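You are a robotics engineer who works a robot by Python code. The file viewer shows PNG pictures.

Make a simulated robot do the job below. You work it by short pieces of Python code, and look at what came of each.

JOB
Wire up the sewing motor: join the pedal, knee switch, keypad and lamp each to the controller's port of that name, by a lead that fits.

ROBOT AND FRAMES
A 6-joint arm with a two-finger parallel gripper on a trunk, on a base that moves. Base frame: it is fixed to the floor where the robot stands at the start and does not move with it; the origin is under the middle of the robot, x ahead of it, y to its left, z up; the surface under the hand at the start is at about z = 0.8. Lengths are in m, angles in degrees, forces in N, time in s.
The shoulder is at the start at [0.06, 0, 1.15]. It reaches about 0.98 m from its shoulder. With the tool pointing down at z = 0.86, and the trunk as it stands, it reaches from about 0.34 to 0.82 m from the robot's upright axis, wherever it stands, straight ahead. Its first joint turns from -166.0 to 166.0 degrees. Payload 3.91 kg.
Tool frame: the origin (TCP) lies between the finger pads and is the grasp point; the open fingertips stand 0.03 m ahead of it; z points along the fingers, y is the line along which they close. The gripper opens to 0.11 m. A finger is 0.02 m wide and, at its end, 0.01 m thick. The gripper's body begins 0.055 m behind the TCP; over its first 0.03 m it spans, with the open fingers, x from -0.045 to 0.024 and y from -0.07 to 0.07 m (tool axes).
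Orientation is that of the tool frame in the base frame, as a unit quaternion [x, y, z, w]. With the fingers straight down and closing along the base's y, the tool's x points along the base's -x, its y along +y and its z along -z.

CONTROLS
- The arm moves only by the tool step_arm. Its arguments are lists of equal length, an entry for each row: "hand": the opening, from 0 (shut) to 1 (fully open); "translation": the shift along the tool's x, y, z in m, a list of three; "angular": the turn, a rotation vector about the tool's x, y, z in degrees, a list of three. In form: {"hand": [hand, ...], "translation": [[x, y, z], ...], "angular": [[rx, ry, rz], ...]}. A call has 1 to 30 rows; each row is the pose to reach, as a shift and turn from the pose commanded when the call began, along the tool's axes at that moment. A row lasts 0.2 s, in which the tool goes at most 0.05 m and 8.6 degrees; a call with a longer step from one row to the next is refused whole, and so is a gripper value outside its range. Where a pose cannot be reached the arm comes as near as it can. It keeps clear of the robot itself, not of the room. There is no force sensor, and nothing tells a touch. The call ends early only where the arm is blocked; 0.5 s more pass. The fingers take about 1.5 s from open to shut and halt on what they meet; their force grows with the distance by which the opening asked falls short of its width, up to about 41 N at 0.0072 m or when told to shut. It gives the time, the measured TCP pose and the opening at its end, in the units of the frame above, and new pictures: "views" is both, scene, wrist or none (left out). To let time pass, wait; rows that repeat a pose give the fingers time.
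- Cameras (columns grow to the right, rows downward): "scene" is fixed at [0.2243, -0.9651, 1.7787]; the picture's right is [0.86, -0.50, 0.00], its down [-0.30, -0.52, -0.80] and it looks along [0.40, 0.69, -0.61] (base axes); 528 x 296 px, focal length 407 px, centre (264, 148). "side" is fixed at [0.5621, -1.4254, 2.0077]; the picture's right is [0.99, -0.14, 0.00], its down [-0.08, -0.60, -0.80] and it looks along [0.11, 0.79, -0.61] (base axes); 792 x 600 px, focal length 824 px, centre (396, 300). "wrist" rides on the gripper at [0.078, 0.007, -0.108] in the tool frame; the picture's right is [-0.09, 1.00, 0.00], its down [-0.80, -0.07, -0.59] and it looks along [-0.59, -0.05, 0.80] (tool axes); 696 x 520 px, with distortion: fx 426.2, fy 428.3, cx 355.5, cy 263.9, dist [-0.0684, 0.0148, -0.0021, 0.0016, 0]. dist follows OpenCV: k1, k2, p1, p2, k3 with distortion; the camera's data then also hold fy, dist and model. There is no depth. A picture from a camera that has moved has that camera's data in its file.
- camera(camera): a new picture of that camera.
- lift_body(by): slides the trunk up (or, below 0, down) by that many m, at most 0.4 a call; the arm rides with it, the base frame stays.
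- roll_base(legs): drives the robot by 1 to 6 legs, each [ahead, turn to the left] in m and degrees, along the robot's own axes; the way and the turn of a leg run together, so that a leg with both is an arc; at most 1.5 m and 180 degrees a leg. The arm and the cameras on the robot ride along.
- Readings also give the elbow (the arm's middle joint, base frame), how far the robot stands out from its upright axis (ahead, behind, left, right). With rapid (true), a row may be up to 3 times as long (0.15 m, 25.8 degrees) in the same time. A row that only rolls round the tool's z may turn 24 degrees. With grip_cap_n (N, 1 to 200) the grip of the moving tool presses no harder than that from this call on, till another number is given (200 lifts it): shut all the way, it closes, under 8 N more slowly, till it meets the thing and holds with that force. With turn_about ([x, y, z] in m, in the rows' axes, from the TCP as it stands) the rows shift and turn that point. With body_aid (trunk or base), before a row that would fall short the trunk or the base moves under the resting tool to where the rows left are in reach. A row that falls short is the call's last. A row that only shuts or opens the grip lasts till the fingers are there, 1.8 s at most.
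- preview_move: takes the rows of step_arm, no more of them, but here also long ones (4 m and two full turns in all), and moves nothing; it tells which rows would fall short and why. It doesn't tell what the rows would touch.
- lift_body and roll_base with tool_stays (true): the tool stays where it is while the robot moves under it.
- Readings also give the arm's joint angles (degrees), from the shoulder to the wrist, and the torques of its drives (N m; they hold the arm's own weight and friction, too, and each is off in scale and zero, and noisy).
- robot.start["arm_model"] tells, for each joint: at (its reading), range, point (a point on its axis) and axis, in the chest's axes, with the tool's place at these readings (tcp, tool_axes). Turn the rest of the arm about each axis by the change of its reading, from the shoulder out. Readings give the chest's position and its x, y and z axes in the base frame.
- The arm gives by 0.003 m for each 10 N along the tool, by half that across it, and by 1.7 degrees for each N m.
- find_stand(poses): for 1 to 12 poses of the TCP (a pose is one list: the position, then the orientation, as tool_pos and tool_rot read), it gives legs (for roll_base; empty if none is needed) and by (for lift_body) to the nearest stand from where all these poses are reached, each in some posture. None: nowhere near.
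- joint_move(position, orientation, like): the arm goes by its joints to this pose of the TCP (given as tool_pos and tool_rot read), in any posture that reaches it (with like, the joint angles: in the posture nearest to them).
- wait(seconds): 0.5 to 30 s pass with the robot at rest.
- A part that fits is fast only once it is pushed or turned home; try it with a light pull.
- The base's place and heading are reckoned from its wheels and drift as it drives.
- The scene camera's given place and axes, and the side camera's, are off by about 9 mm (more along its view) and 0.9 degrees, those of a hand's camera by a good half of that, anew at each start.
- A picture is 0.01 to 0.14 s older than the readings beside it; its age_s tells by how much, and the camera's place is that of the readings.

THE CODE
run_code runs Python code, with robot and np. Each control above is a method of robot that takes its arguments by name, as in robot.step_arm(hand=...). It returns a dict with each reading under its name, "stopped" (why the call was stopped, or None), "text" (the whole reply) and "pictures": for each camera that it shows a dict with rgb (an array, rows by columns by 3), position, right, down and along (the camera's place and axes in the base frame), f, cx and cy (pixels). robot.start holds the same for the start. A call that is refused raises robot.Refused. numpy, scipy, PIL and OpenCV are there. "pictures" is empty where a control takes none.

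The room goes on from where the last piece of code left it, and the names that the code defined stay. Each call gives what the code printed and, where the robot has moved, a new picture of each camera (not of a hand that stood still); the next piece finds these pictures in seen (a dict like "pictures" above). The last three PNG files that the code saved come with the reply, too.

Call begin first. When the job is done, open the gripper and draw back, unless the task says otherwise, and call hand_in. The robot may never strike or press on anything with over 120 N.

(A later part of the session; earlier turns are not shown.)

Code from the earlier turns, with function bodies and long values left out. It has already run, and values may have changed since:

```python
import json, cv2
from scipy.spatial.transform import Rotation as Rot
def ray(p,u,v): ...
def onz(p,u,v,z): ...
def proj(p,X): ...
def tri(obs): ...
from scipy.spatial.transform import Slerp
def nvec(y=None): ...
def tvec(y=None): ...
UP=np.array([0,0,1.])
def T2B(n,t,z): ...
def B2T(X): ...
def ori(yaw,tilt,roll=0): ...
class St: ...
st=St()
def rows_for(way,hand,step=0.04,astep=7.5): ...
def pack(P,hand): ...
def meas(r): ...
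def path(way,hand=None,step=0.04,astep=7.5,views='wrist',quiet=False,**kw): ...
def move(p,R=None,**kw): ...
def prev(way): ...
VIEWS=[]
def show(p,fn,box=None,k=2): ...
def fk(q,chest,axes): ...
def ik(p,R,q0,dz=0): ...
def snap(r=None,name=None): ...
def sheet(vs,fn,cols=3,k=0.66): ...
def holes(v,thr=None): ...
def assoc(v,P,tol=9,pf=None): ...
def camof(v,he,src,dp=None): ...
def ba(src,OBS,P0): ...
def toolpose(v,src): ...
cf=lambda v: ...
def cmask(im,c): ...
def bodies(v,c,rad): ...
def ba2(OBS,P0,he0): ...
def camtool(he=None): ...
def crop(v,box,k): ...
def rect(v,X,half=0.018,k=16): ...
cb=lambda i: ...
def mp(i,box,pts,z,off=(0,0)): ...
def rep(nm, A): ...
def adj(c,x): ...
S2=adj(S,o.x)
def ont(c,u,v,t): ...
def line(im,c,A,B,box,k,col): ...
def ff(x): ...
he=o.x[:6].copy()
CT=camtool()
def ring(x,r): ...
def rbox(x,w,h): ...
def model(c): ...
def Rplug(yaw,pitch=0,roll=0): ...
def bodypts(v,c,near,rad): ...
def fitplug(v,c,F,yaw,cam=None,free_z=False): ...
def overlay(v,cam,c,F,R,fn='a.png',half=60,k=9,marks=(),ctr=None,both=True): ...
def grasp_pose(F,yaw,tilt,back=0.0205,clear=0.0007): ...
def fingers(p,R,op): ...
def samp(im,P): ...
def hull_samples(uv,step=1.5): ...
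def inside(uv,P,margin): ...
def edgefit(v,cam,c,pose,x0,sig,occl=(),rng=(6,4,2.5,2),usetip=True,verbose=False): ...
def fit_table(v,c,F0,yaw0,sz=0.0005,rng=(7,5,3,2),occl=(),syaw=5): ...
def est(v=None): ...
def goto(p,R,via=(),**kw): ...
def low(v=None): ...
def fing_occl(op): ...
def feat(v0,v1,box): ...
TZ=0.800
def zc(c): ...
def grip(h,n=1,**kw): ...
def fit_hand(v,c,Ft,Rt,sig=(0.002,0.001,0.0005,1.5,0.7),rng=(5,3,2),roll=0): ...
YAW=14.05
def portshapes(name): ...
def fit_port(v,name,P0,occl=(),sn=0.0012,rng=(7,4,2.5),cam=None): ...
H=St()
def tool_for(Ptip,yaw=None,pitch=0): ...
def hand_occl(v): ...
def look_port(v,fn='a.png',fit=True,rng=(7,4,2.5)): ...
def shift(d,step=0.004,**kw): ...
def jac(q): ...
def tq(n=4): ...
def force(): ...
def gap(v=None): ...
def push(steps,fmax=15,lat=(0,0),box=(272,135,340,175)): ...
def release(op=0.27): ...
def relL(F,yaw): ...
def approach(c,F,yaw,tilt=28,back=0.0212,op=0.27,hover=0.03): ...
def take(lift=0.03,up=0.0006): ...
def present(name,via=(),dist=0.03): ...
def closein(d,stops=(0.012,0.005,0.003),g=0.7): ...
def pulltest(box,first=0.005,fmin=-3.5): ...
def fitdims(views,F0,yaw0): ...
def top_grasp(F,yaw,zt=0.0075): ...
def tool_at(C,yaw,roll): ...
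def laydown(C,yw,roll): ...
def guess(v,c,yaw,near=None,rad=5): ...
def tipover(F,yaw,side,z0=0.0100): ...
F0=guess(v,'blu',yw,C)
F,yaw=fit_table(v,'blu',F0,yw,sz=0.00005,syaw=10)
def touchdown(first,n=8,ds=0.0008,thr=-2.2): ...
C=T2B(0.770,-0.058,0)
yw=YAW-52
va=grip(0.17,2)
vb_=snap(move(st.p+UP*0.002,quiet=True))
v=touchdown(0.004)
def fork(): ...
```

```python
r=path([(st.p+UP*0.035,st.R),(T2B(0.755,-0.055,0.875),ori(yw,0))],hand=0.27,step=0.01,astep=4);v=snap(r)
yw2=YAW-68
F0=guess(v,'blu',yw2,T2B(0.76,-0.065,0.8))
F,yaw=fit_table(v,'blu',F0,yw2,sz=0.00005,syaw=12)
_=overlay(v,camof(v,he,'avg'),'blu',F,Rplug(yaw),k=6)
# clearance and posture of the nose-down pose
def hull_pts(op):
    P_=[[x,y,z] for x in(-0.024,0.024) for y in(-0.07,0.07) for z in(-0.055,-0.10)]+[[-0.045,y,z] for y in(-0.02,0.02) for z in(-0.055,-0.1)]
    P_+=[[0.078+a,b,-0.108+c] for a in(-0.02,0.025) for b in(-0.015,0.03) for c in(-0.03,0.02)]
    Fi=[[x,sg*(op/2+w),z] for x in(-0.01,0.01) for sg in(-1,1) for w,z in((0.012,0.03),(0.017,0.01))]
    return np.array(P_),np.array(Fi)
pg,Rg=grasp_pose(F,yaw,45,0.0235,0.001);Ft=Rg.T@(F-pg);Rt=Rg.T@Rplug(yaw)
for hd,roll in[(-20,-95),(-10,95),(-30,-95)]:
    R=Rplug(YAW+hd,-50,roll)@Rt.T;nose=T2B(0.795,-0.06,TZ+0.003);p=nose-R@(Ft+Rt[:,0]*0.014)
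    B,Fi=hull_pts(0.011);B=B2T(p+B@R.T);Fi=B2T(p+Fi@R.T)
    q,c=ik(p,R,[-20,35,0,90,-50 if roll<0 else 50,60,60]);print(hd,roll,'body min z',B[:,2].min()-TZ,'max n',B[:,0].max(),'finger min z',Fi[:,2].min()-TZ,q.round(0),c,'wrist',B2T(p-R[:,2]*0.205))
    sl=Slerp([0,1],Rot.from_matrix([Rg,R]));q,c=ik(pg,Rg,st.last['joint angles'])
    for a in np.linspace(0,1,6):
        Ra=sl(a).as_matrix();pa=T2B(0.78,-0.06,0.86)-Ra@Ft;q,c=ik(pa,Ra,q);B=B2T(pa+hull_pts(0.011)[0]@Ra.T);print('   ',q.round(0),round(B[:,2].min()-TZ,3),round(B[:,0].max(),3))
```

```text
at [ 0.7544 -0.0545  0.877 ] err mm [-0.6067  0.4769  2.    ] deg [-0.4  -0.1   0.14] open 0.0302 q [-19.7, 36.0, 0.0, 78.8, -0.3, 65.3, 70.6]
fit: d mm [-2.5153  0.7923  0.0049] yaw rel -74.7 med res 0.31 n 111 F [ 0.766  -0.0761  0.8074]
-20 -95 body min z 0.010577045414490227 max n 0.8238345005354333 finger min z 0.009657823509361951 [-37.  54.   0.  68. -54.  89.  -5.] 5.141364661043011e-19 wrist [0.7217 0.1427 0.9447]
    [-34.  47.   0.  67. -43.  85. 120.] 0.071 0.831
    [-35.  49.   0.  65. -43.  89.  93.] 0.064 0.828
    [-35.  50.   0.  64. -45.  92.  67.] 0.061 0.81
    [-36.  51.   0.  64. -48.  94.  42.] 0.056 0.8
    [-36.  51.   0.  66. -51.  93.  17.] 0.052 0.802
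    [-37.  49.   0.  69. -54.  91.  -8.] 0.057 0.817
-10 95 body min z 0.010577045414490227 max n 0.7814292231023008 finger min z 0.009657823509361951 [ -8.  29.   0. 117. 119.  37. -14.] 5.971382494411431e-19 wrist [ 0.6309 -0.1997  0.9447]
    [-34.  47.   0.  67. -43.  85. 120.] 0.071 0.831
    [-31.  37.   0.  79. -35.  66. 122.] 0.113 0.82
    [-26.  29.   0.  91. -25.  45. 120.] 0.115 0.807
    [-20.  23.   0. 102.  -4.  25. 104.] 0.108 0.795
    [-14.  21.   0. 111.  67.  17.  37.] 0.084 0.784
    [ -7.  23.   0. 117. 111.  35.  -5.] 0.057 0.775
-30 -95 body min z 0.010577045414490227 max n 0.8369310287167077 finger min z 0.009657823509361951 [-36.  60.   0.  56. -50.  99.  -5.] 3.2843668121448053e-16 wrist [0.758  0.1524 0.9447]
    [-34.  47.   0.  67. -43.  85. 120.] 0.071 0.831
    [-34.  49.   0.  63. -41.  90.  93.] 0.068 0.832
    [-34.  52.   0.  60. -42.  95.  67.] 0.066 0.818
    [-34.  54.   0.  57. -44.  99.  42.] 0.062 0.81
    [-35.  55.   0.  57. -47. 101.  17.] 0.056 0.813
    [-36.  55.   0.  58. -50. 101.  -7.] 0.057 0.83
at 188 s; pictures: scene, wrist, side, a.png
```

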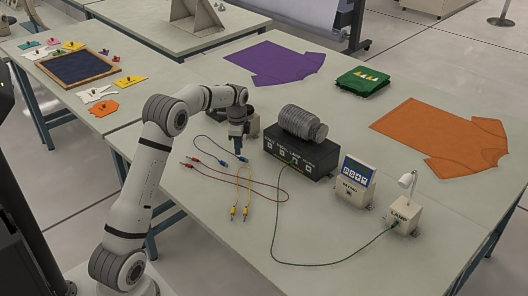

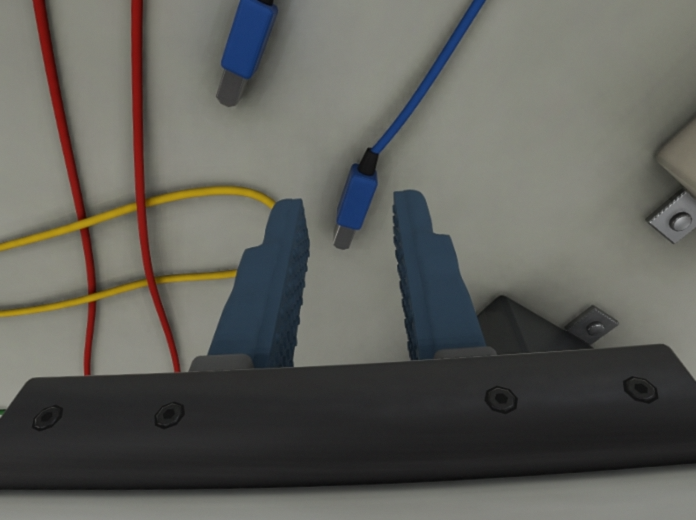

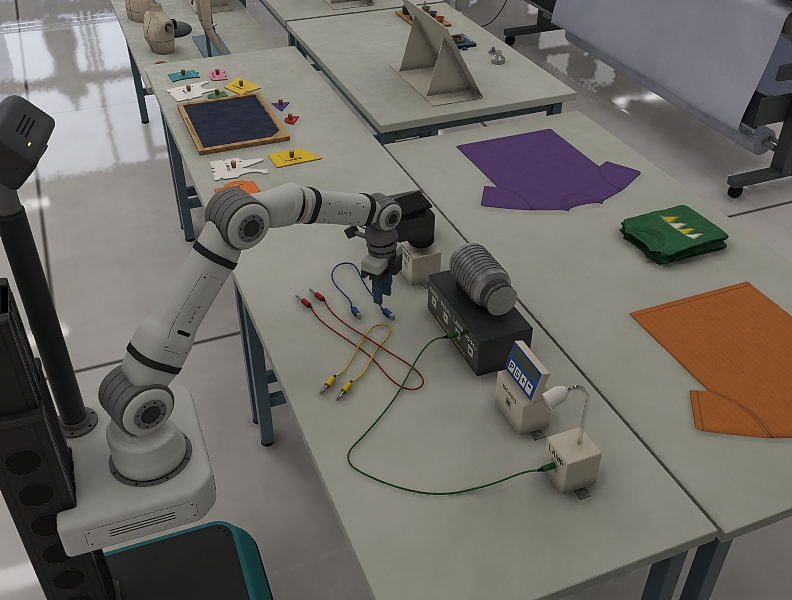

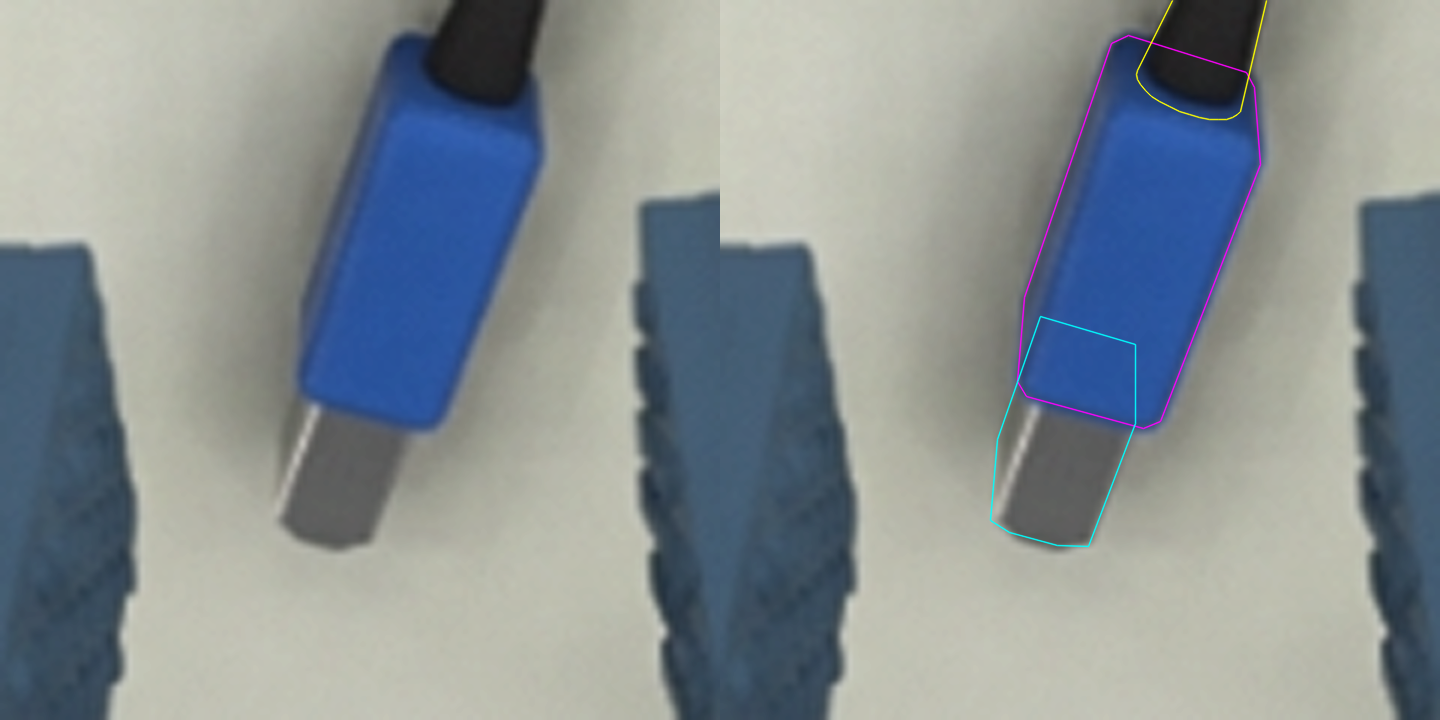

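```python
def slant_grasp(F,yaw):
    F=F.copy();F[2]=zc('blu')
    p,R=grasp_pose(F,yaw,45,0.0225,0.0015)
    v=goto(p+UP*0.02,R,via=[(p+UP*0.045,R)],hand=0.25,step=0.02,astep=5,quiet=True);F,yaw=fit_table(v,'blu',F,yaw,sz=0.00005)
    p,R=grasp_pose(F,yaw,45,0.0225,0.0015)
    v=goto(p,R,step=0.006,quiet=True);F,yaw=fit_table(v,'blu',F,yaw,sz=0.00005);print('behind,lat,low',np.array(relL(F,yaw))*1000)
    pe,Re=est();H.c='blu';H.Ft=Re.T@(F-pe);H.Rt=ori(0,45).T@Rplug(0);H.Ft[1]=0
    grip(0,grip_cap_n=20);grip(0,2)
    v=snap(move(st.p+UP*0.03,step=0.01,quiet=True));overlay(v,CT,H.c,H.Ft,H.Rt,'b.png',k=6,ctr=(351,235))
def nose_pose(N,hd,roll,pitch=-50):
    R=Rplug(hd,pitch,roll)@H.Rt.T;return N-R@(H.Ft+H.Rt[:,0]*0.014),R
slant_grasp(F,yaw)
N=T2B(0.795,-0.06,TZ)
p,R=nose_pose(N+UP*0.03,YAW-20,-95)
v=goto(p,R,step=0.01,astep=4)
v=goto(*nose_pose(N+UP*0.012,YAW-20,-95),step=0.005)
sd=robot.camera(camera='side')['pictures']['side'];show(sd,'a.png',(290,200,470,360),6)
```

```text
fit: d mm [ 0.8254 -0.6777 -0.0042] yaw rel -74.0 med res 0.19 n 102 F [ 0.7668 -0.0768  0.8073]
fit: d mm [-0.198   1.5779 -0.0163] yaw rel -74.2 med res 0.2 n 101 F [ 0.7666 -0.0752  0.8073]
behind,lat,low [21.101   0.7914  2.3205]
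opening 0.0111 None
opening 0.011 None
at [ 0.7705 -0.0269  0.8659] err mm [-0.4236 -0.1541  0.4411] deg [-0.1  -0.3  -0.22] open 0.011 q [-36.5, 52.2, 0.0, 67.0, -54.5, 90.7, -7.2]
at [ 0.7727 -0.0271  0.8484] err mm [1.5655 0.0188 1.1709] deg [-0.27  0.01 -0.24] open 0.011 q [-36.4, 53.8, 0.0, 66.8, -54.2, 90.0, -6.6]
at 204 s; pictures: scene, wrist, side, b.png, a.png
```

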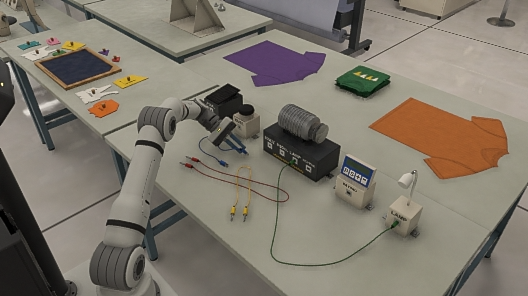

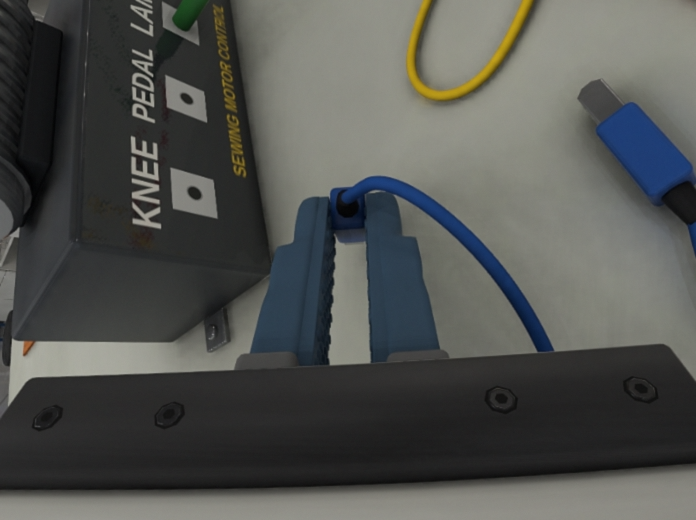

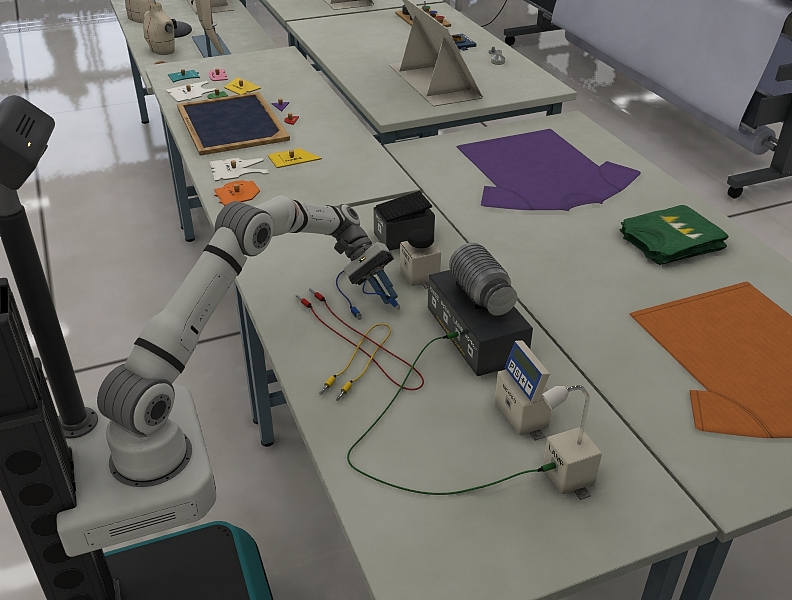

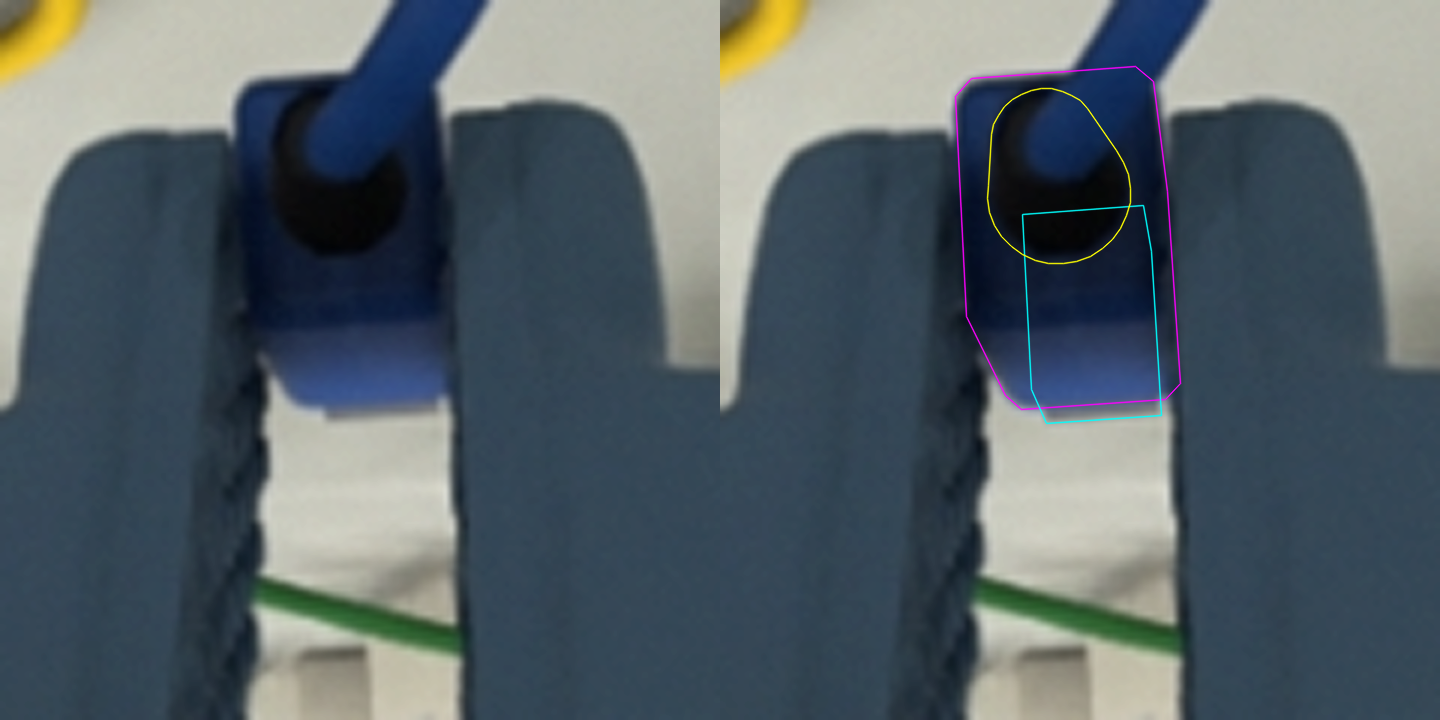

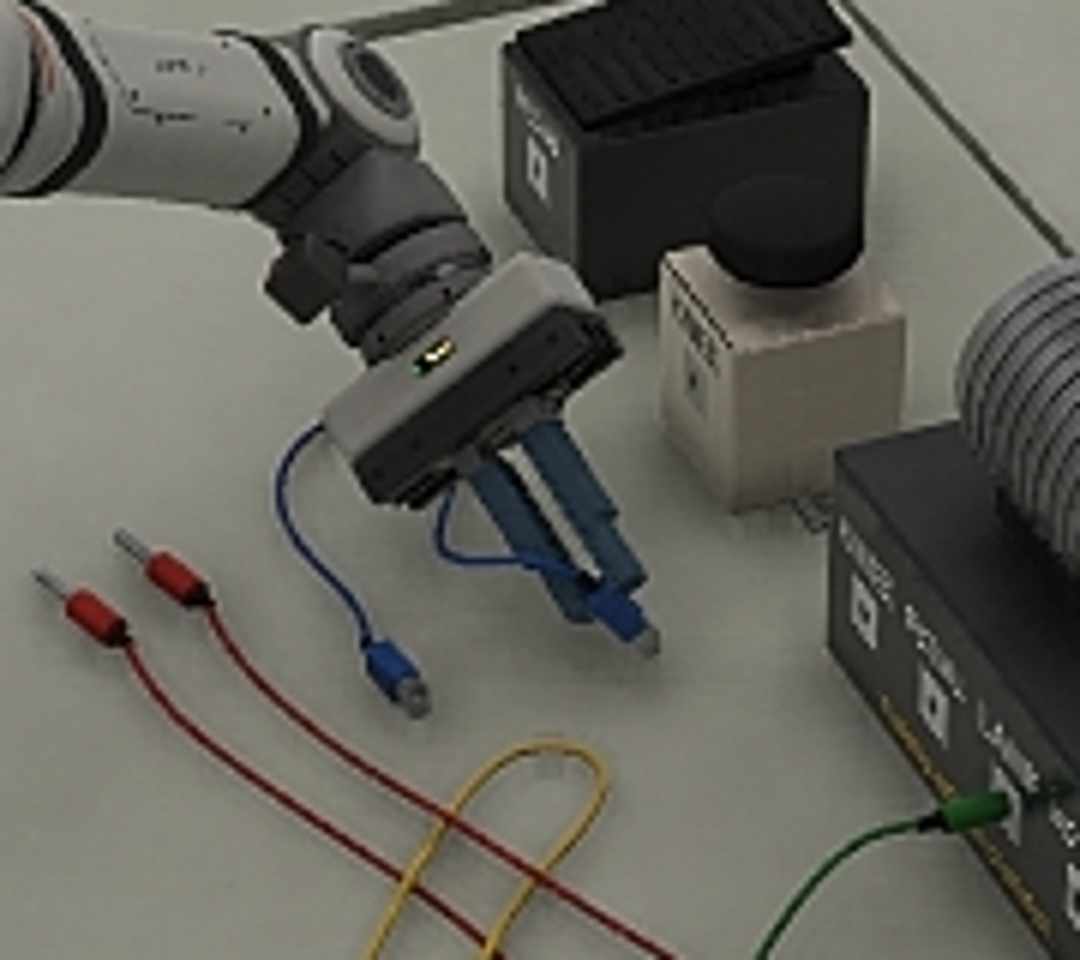

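```python
def nose_h():
    pe,Re=est();return (pe+Re@(H.Ft+H.Rt[:,0]*0.014))[2]-TZ
def nose_release():
    ims=[];cr=lambda v:crop(v,(260,110,460,310),2.2)
    v=snap(move(st.p-UP*(nose_h()-0.006),step=0.003,quiet=True));H.tq0=tq()
    for i in range(6):
        v=snap(move(st.p-UP*0.001,quiet=True));f=force();print(round(nose_h()*1000,1),f.round(1))
        if f[2]<-2.0 or nose_h()<0.001: break
    ims.append(cr(v));ydir=st.R[:,1]*np.sign(st.R[2,1]);ax=st.R@H.Rt[:,0]
    path([(st.p+ydir*0.003,st.R)],hand=0.18,quiet=True);v=grip(0.18,1);ims.append(cr(v))
    for d_ in(-ax*0.008,-ax*0.006-ydir*0.002,-ax*0.006-ydir*0.003,-ax*0.005-ydir*0.004,-st.R[:,2]*0.008,-st.R[:,2]*0.010,-st.R[:,2]*0.015):
        v=snap(move(st.p+d_,step=0.002,quiet=True));ims.append(cr(v))
    sheet(ims,'a.png',3,1)
nose_release()
sd=robot.camera(camera='side')['pictures']['side'];show(sd,'b.png',(290,200,470,360),6)
```

```text
4.8 [ 1.2  0.1 -0.9]
4.5 [ 0.9 -0.  -0.7]
2.8 [ 0.1 -0.3 -0.3]
2.5 [ 0.1  0.1 -1.5]
2.1 [-2.6 -1.1 -3.4]
opening 0.0203 None
at 217 s; pictures: scene, wrist, side, a.png, b.png
```

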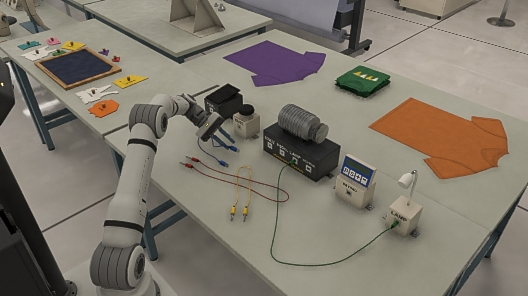

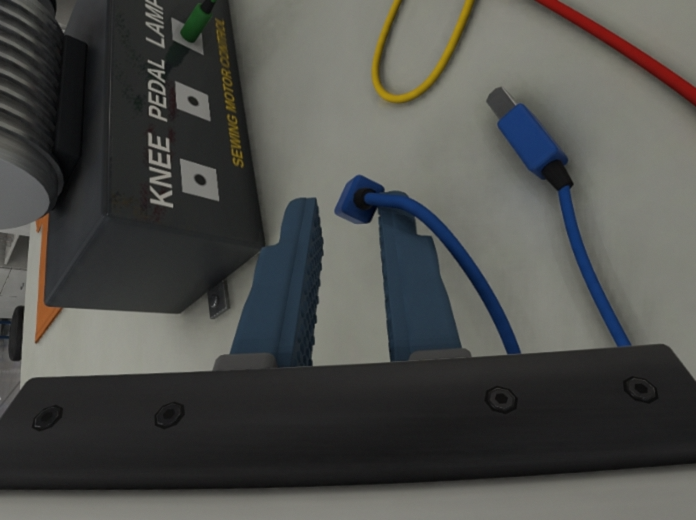

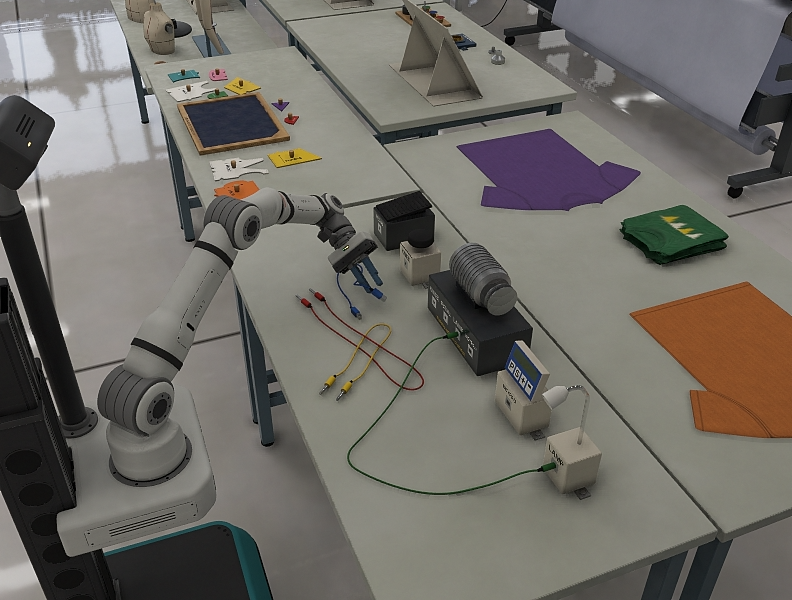

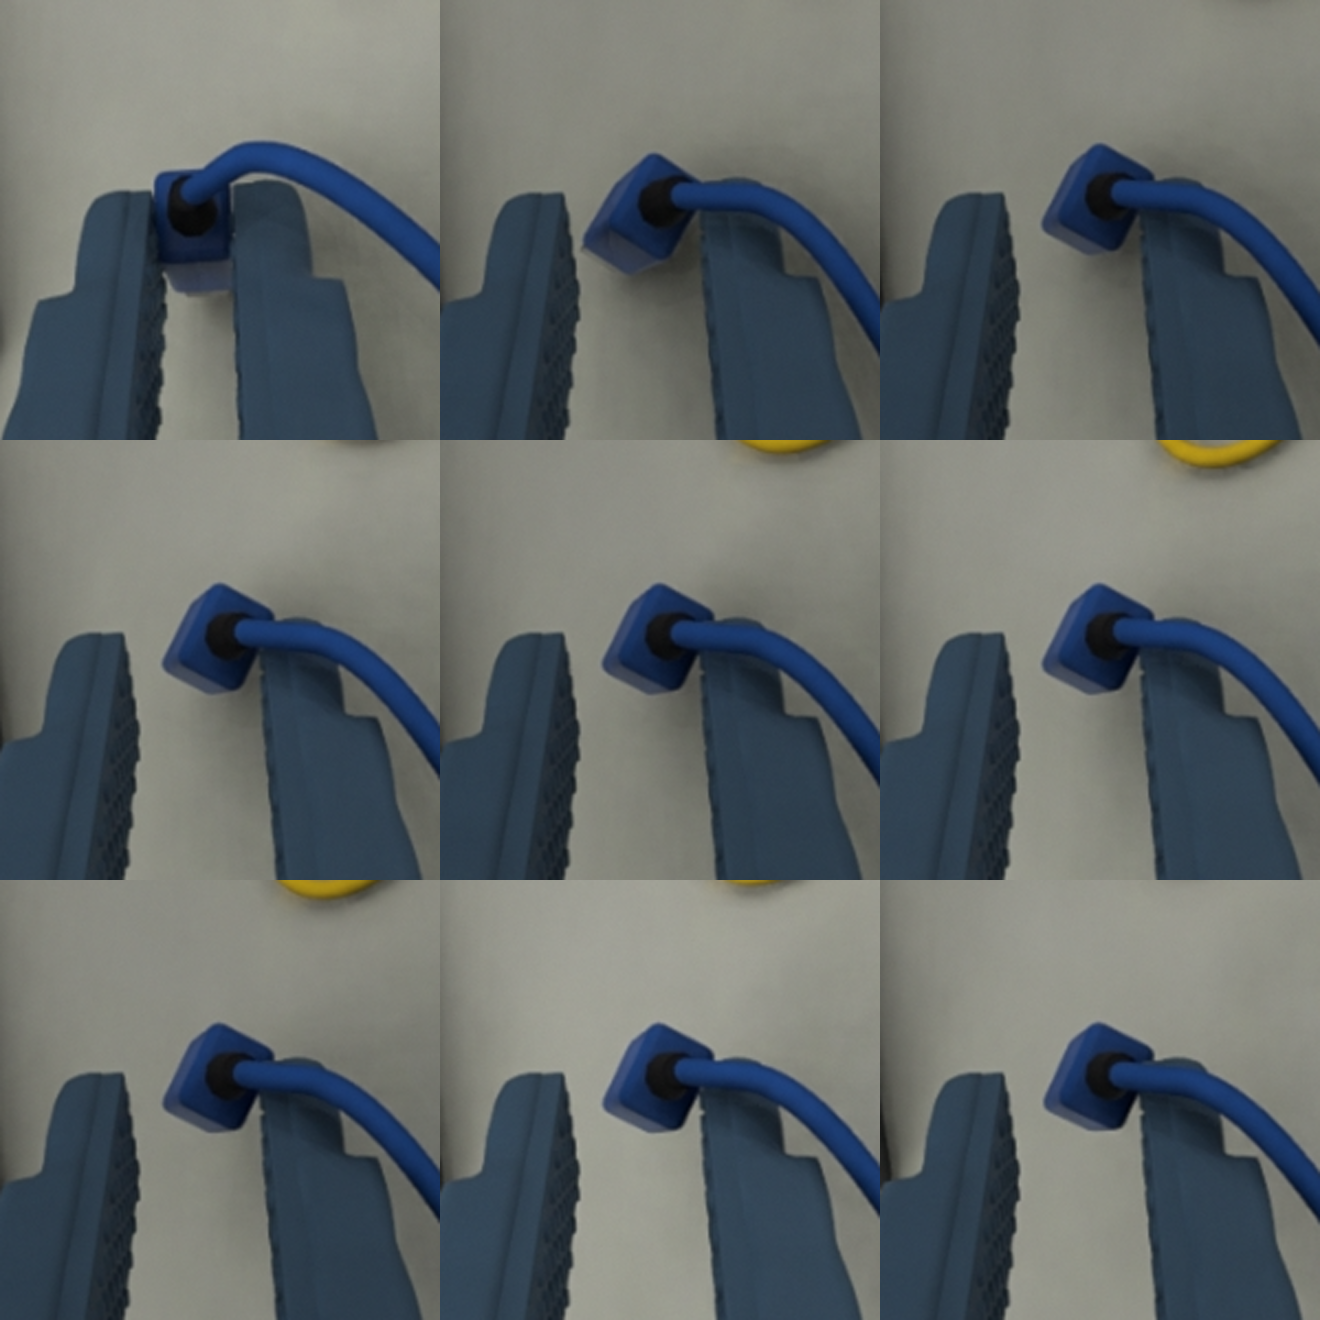

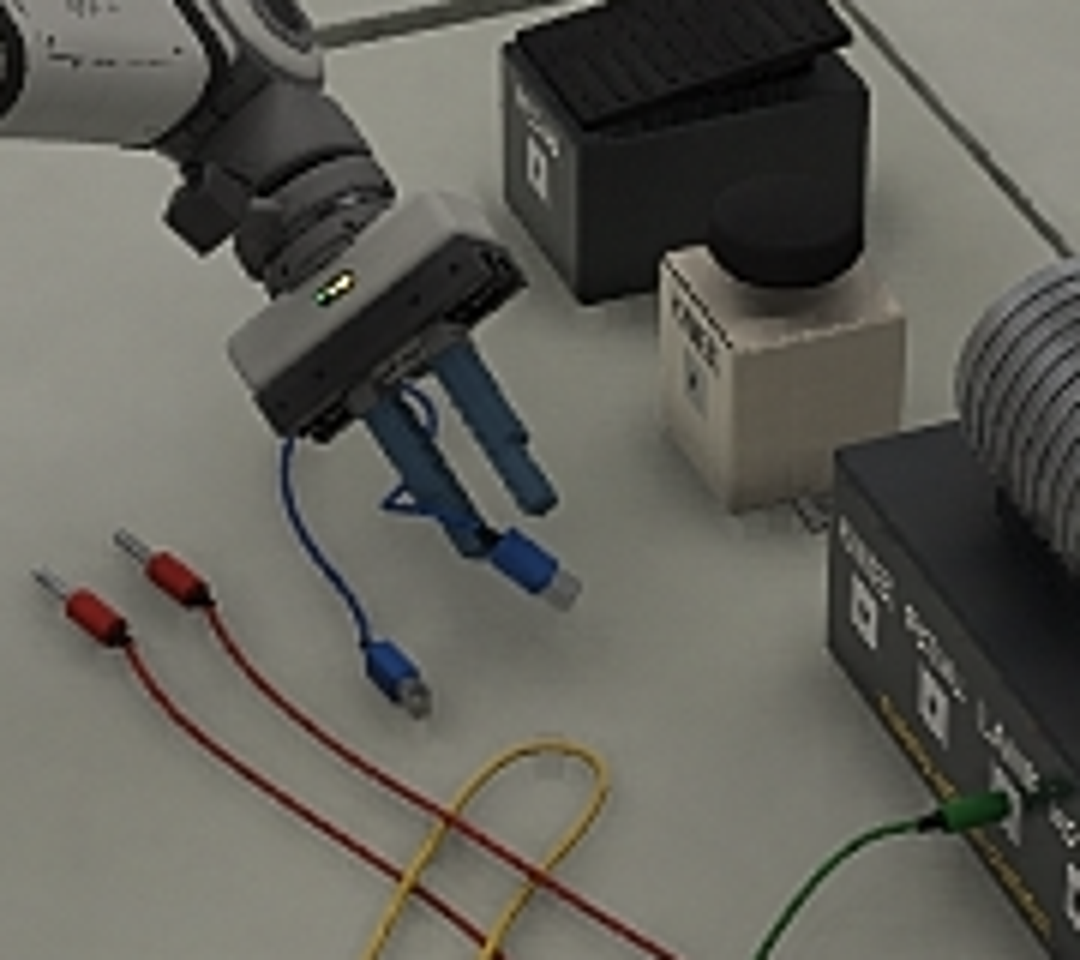

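```python
v=VIEWS[-1]
def fit6(v,c,Ft,Rt,starts,sig=(0.004,0.003,0.003,10,10,15)):
    best=None
    cab=[np.array([[368,188],[420,195],[420,225],[368,208]],float)]
    for x0 in starts:
        pose=lambda x:(Ft+Rt@x[:3],Rt@Rplug(x[3],x[4],x[5]))
        try: x,e,n=edgefit(v,CT,c,pose,x0,sig,occl=cab,rng=(6,4,3,2),usetip=False)
        except Exception as ex: continue
        print(np.round(x[:3]*1000,1),x[3:].round(0),round(e,2),n)
        if best is None or e/n<best[0]: best=(e/n,pose(x))
    return best[1]
print(H.Ft*1000)
Fh,Rh=fit6(v,'blu',H.Ft,H.Rt,[np.array([0.002,y,-0.006,yw_,pt,ro]) for ro in(30,-55) for y,yw_ in((0.002,-5),(0.001,-10)) for pt in(-3,-10)])
_=overlay(v,CT,'blu',Fh,Rh,'a.png',half=45,k=8,ctr=(360,205),marks=fingers(np.zeros(3),np.eye(3),v['open']))
pe,Re=est();print('F tool',Fh*1000,'rear',(Fh-Rh[:,0]*0.0245)*1000,'nose world',B2T(pe+Re@(Fh+Rh[:,0]*0.014)),Rot.from_matrix(Rplug(YAW).T@Re@Rh).as_euler('ZYX',degrees=True))
k=10;box=(345,265,405,315);im=crop(sd,box,k)
for part,col in zip(model('blu'),[(255,0,255),(0,255,255),(255,255,0)]):
    h=cv2.convexHull(((proj(S2,pe+(Fh+part@Rh.T)@Re.T)-box[:2]+.5)*k).astype(np.float32));cv2.polylines(im,[h.round().astype(np.int32)],True,col,1)
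for M in fingers(pe,Re,v['open']): cv2.polylines(im,[((proj(S2,M)-box[:2]+.5)*k).round().astype(np.int32)],True,(255,0,0),1)
show(im,'b.png',None,1.6)
```

```text
[-9.1715  0.     41.3616]
[-6.2  3.8 -4.8] [ -0. -10.  30.] 0.12 57
[-7.4  3.6 -4.2] [-1. -9. 29.] 0.13 71
[-13.7   1.1  -0.2] [-8. -5. 27.] 0.17 54
[  7.6   0.2 -10.8] [-13. -13.  25.] 0.08 53
[ 16.    0.2 -10.2] [-13.   0. -61.] 0.22 45
[ 21.1  -0.2 -12.8] [ -8. -11. -63.] 0.14 43
[ 16.4   0.2 -10.6] [-13.  -1. -62.] 0.18 46
[ 20.8   0.  -12.8] [ -8. -11. -62.] 0.18 44
F tool [-6.8908  0.2225 54.3245] rear [ 5.5367  5.3873 33.8518] nose world [ 0.769  -0.0424  0.8293] [-35.3464  35.507  -78.8805]
at 217 s; pictures: a.png, b.png
```

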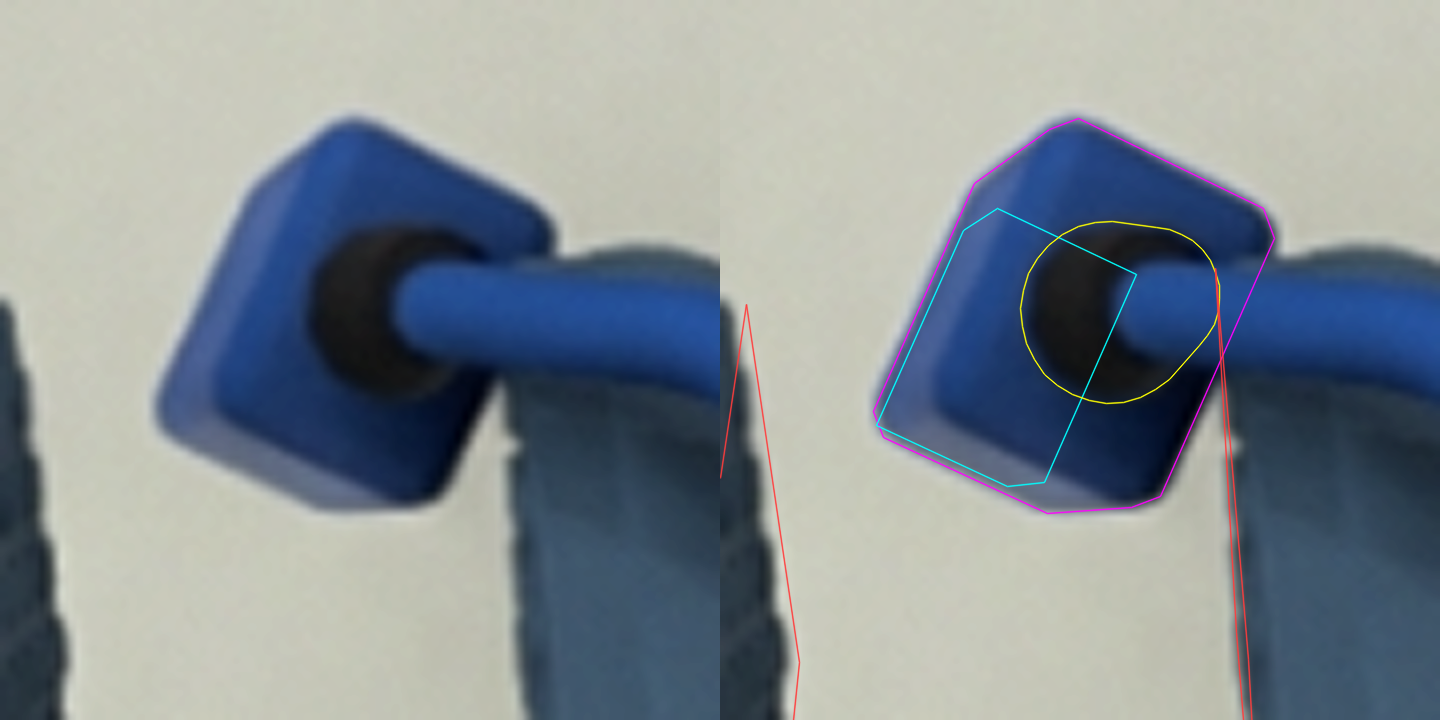

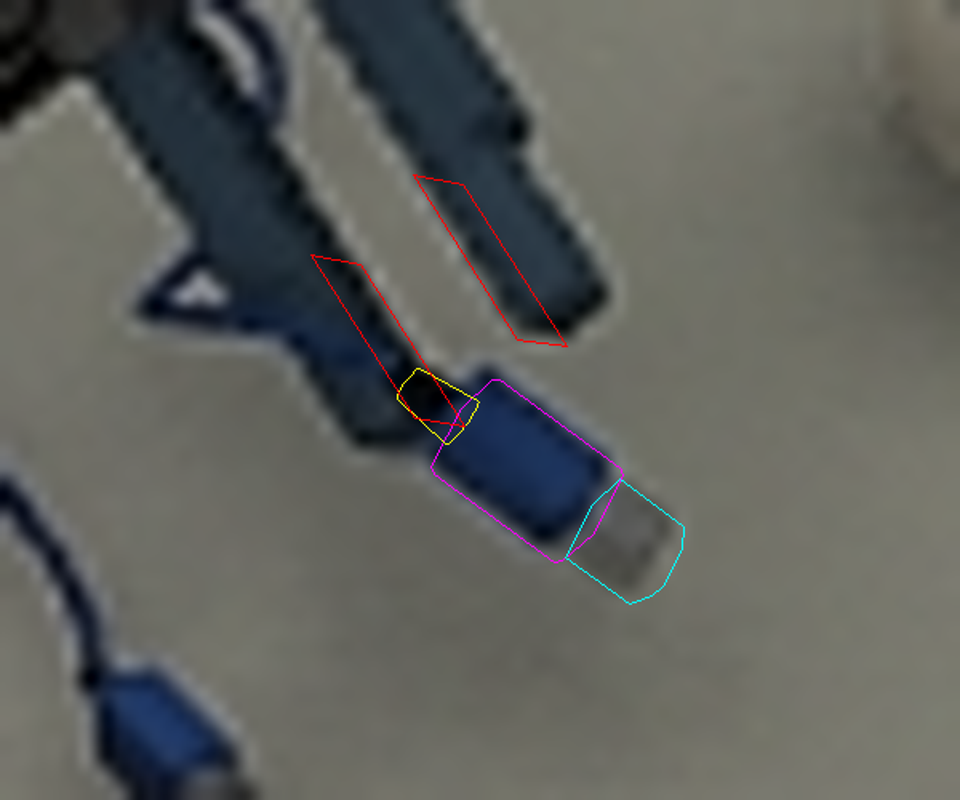

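```python
def clear():
    pe,Re=est();B,Fi=hull_pts(st.last['opening']);return ((pe+B@Re.T)[:,2].min()-TZ).round(4),((pe+Fi@Re.T)[:,2].min()-TZ).round(4)
print(clear());ims=[];cr=lambda v:crop(v,(260,110,460,310),2.2)
for dz in(0.02,0.008,0.005,0.004):
    v=snap(move(st.p-UP*dz,step=0.003,quiet=True));ims.append(cr(v));print(clear())
sheet(ims,'a.png',2,1.3)
sd=robot.camera(camera='side')['pictures']['side'];show(sd,'b.png',(320,240,430,340),9)
```

```text
(np.float64(0.0375), np.float64(0.0338))
(np.float64(0.0194), np.float64(0.0156))
(np.float64(0.0104), np.float64(0.0066))
(np.float64(0.0057), np.float64(0.0019))
(np.float64(0.0026), np.float64(-0.0013))
at 222 s; pictures: scene, wrist, side, a.png, b.png
```

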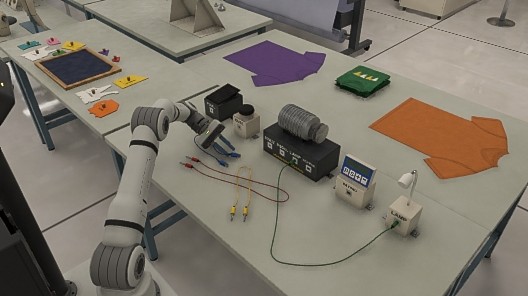

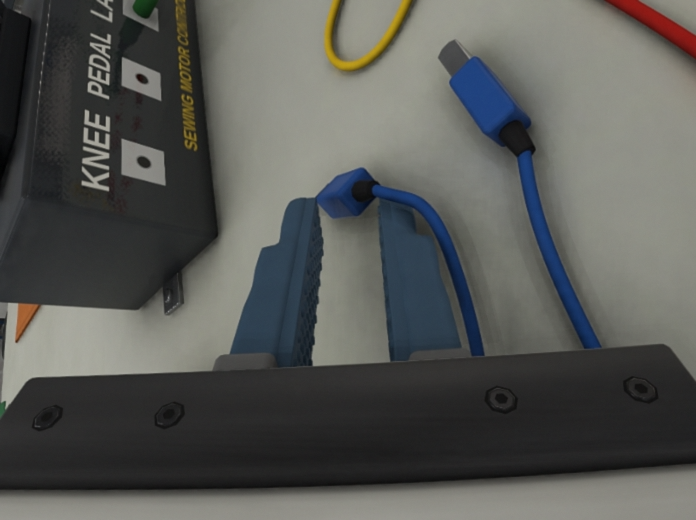

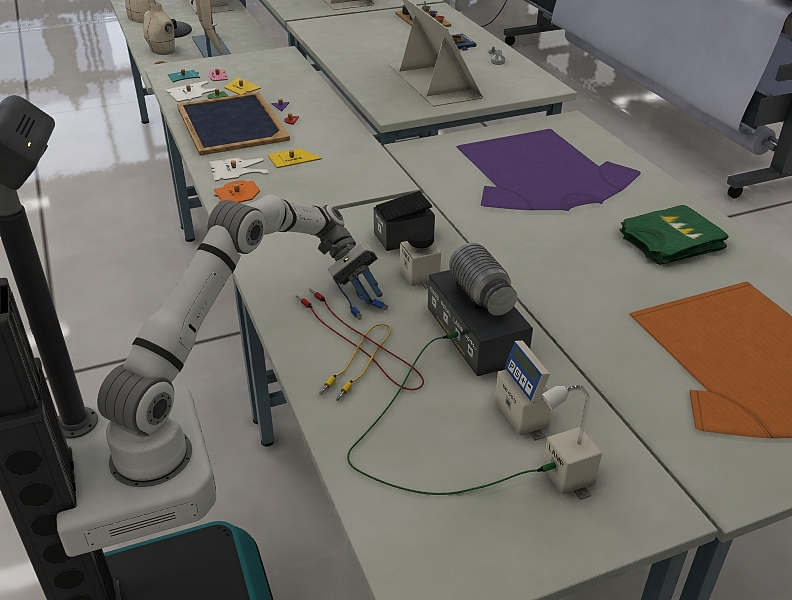

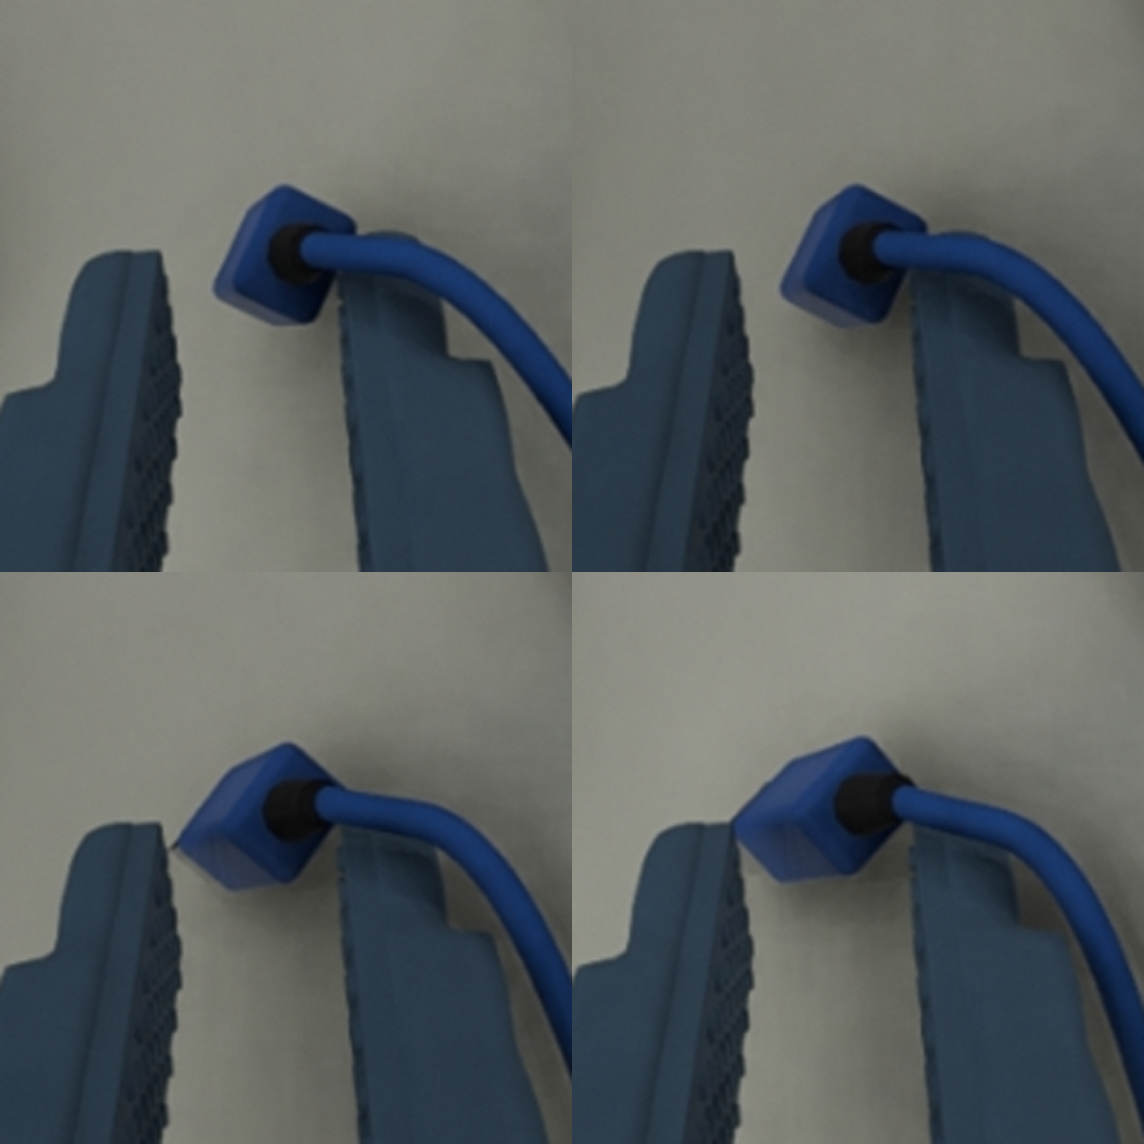

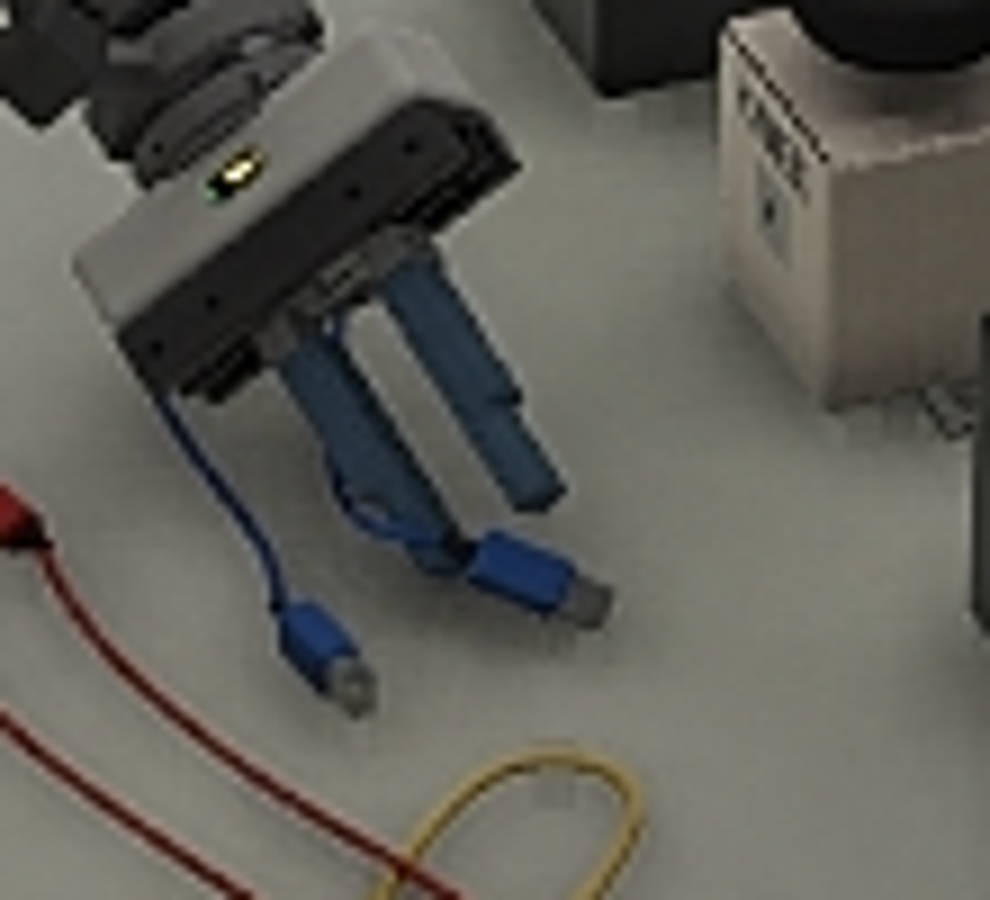

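```python
ims=[]
def rot_about(pt_tool,rv_tool,extra=np.zeros(3)):
    R=st.R@Rot.from_rotvec(np.radians(rv_tool)).as_matrix();return st.p+st.R@pt_tool-R@pt_tool+extra,R
pt=np.array([-0.01,0.022,0.03])
for sg in(1,-1): print(sg,rot_about(pt,[0,sg*10,0])[1][2,2])
sg=1 if rot_about(pt,[0,10,0])[1][2,2]<st.R[2,2] else -1
for i in range(4):
    back=-st.R[:,0].copy();back[2]=0;back/=np.linalg.norm(back)
    p,R=rot_about(pt,[0,sg*9,0],back*0.003+UP*(0.002 if i==0 else 0))
    v=snap(move(p,R,astep=3,quiet=True));ims.append(cr(v));print(clear())
sheet(ims,'a.png',2,1.3)
sd=robot.camera(camera='side')['pictures']['side'];show(sd,'b.png',(320,240,430,340),9)
```

```text
1 -0.39767921530902045
-1 -0.6002517796367672
(np.float64(0.0128), np.float64(0.0001))
(np.float64(0.0206), np.float64(0.001))
(np.float64(0.0266), np.float64(0.0007))
(np.float64(0.0297), np.float64(-0.0011))
at 226 s; pictures: scene, wrist, side, a.png, b.png
```

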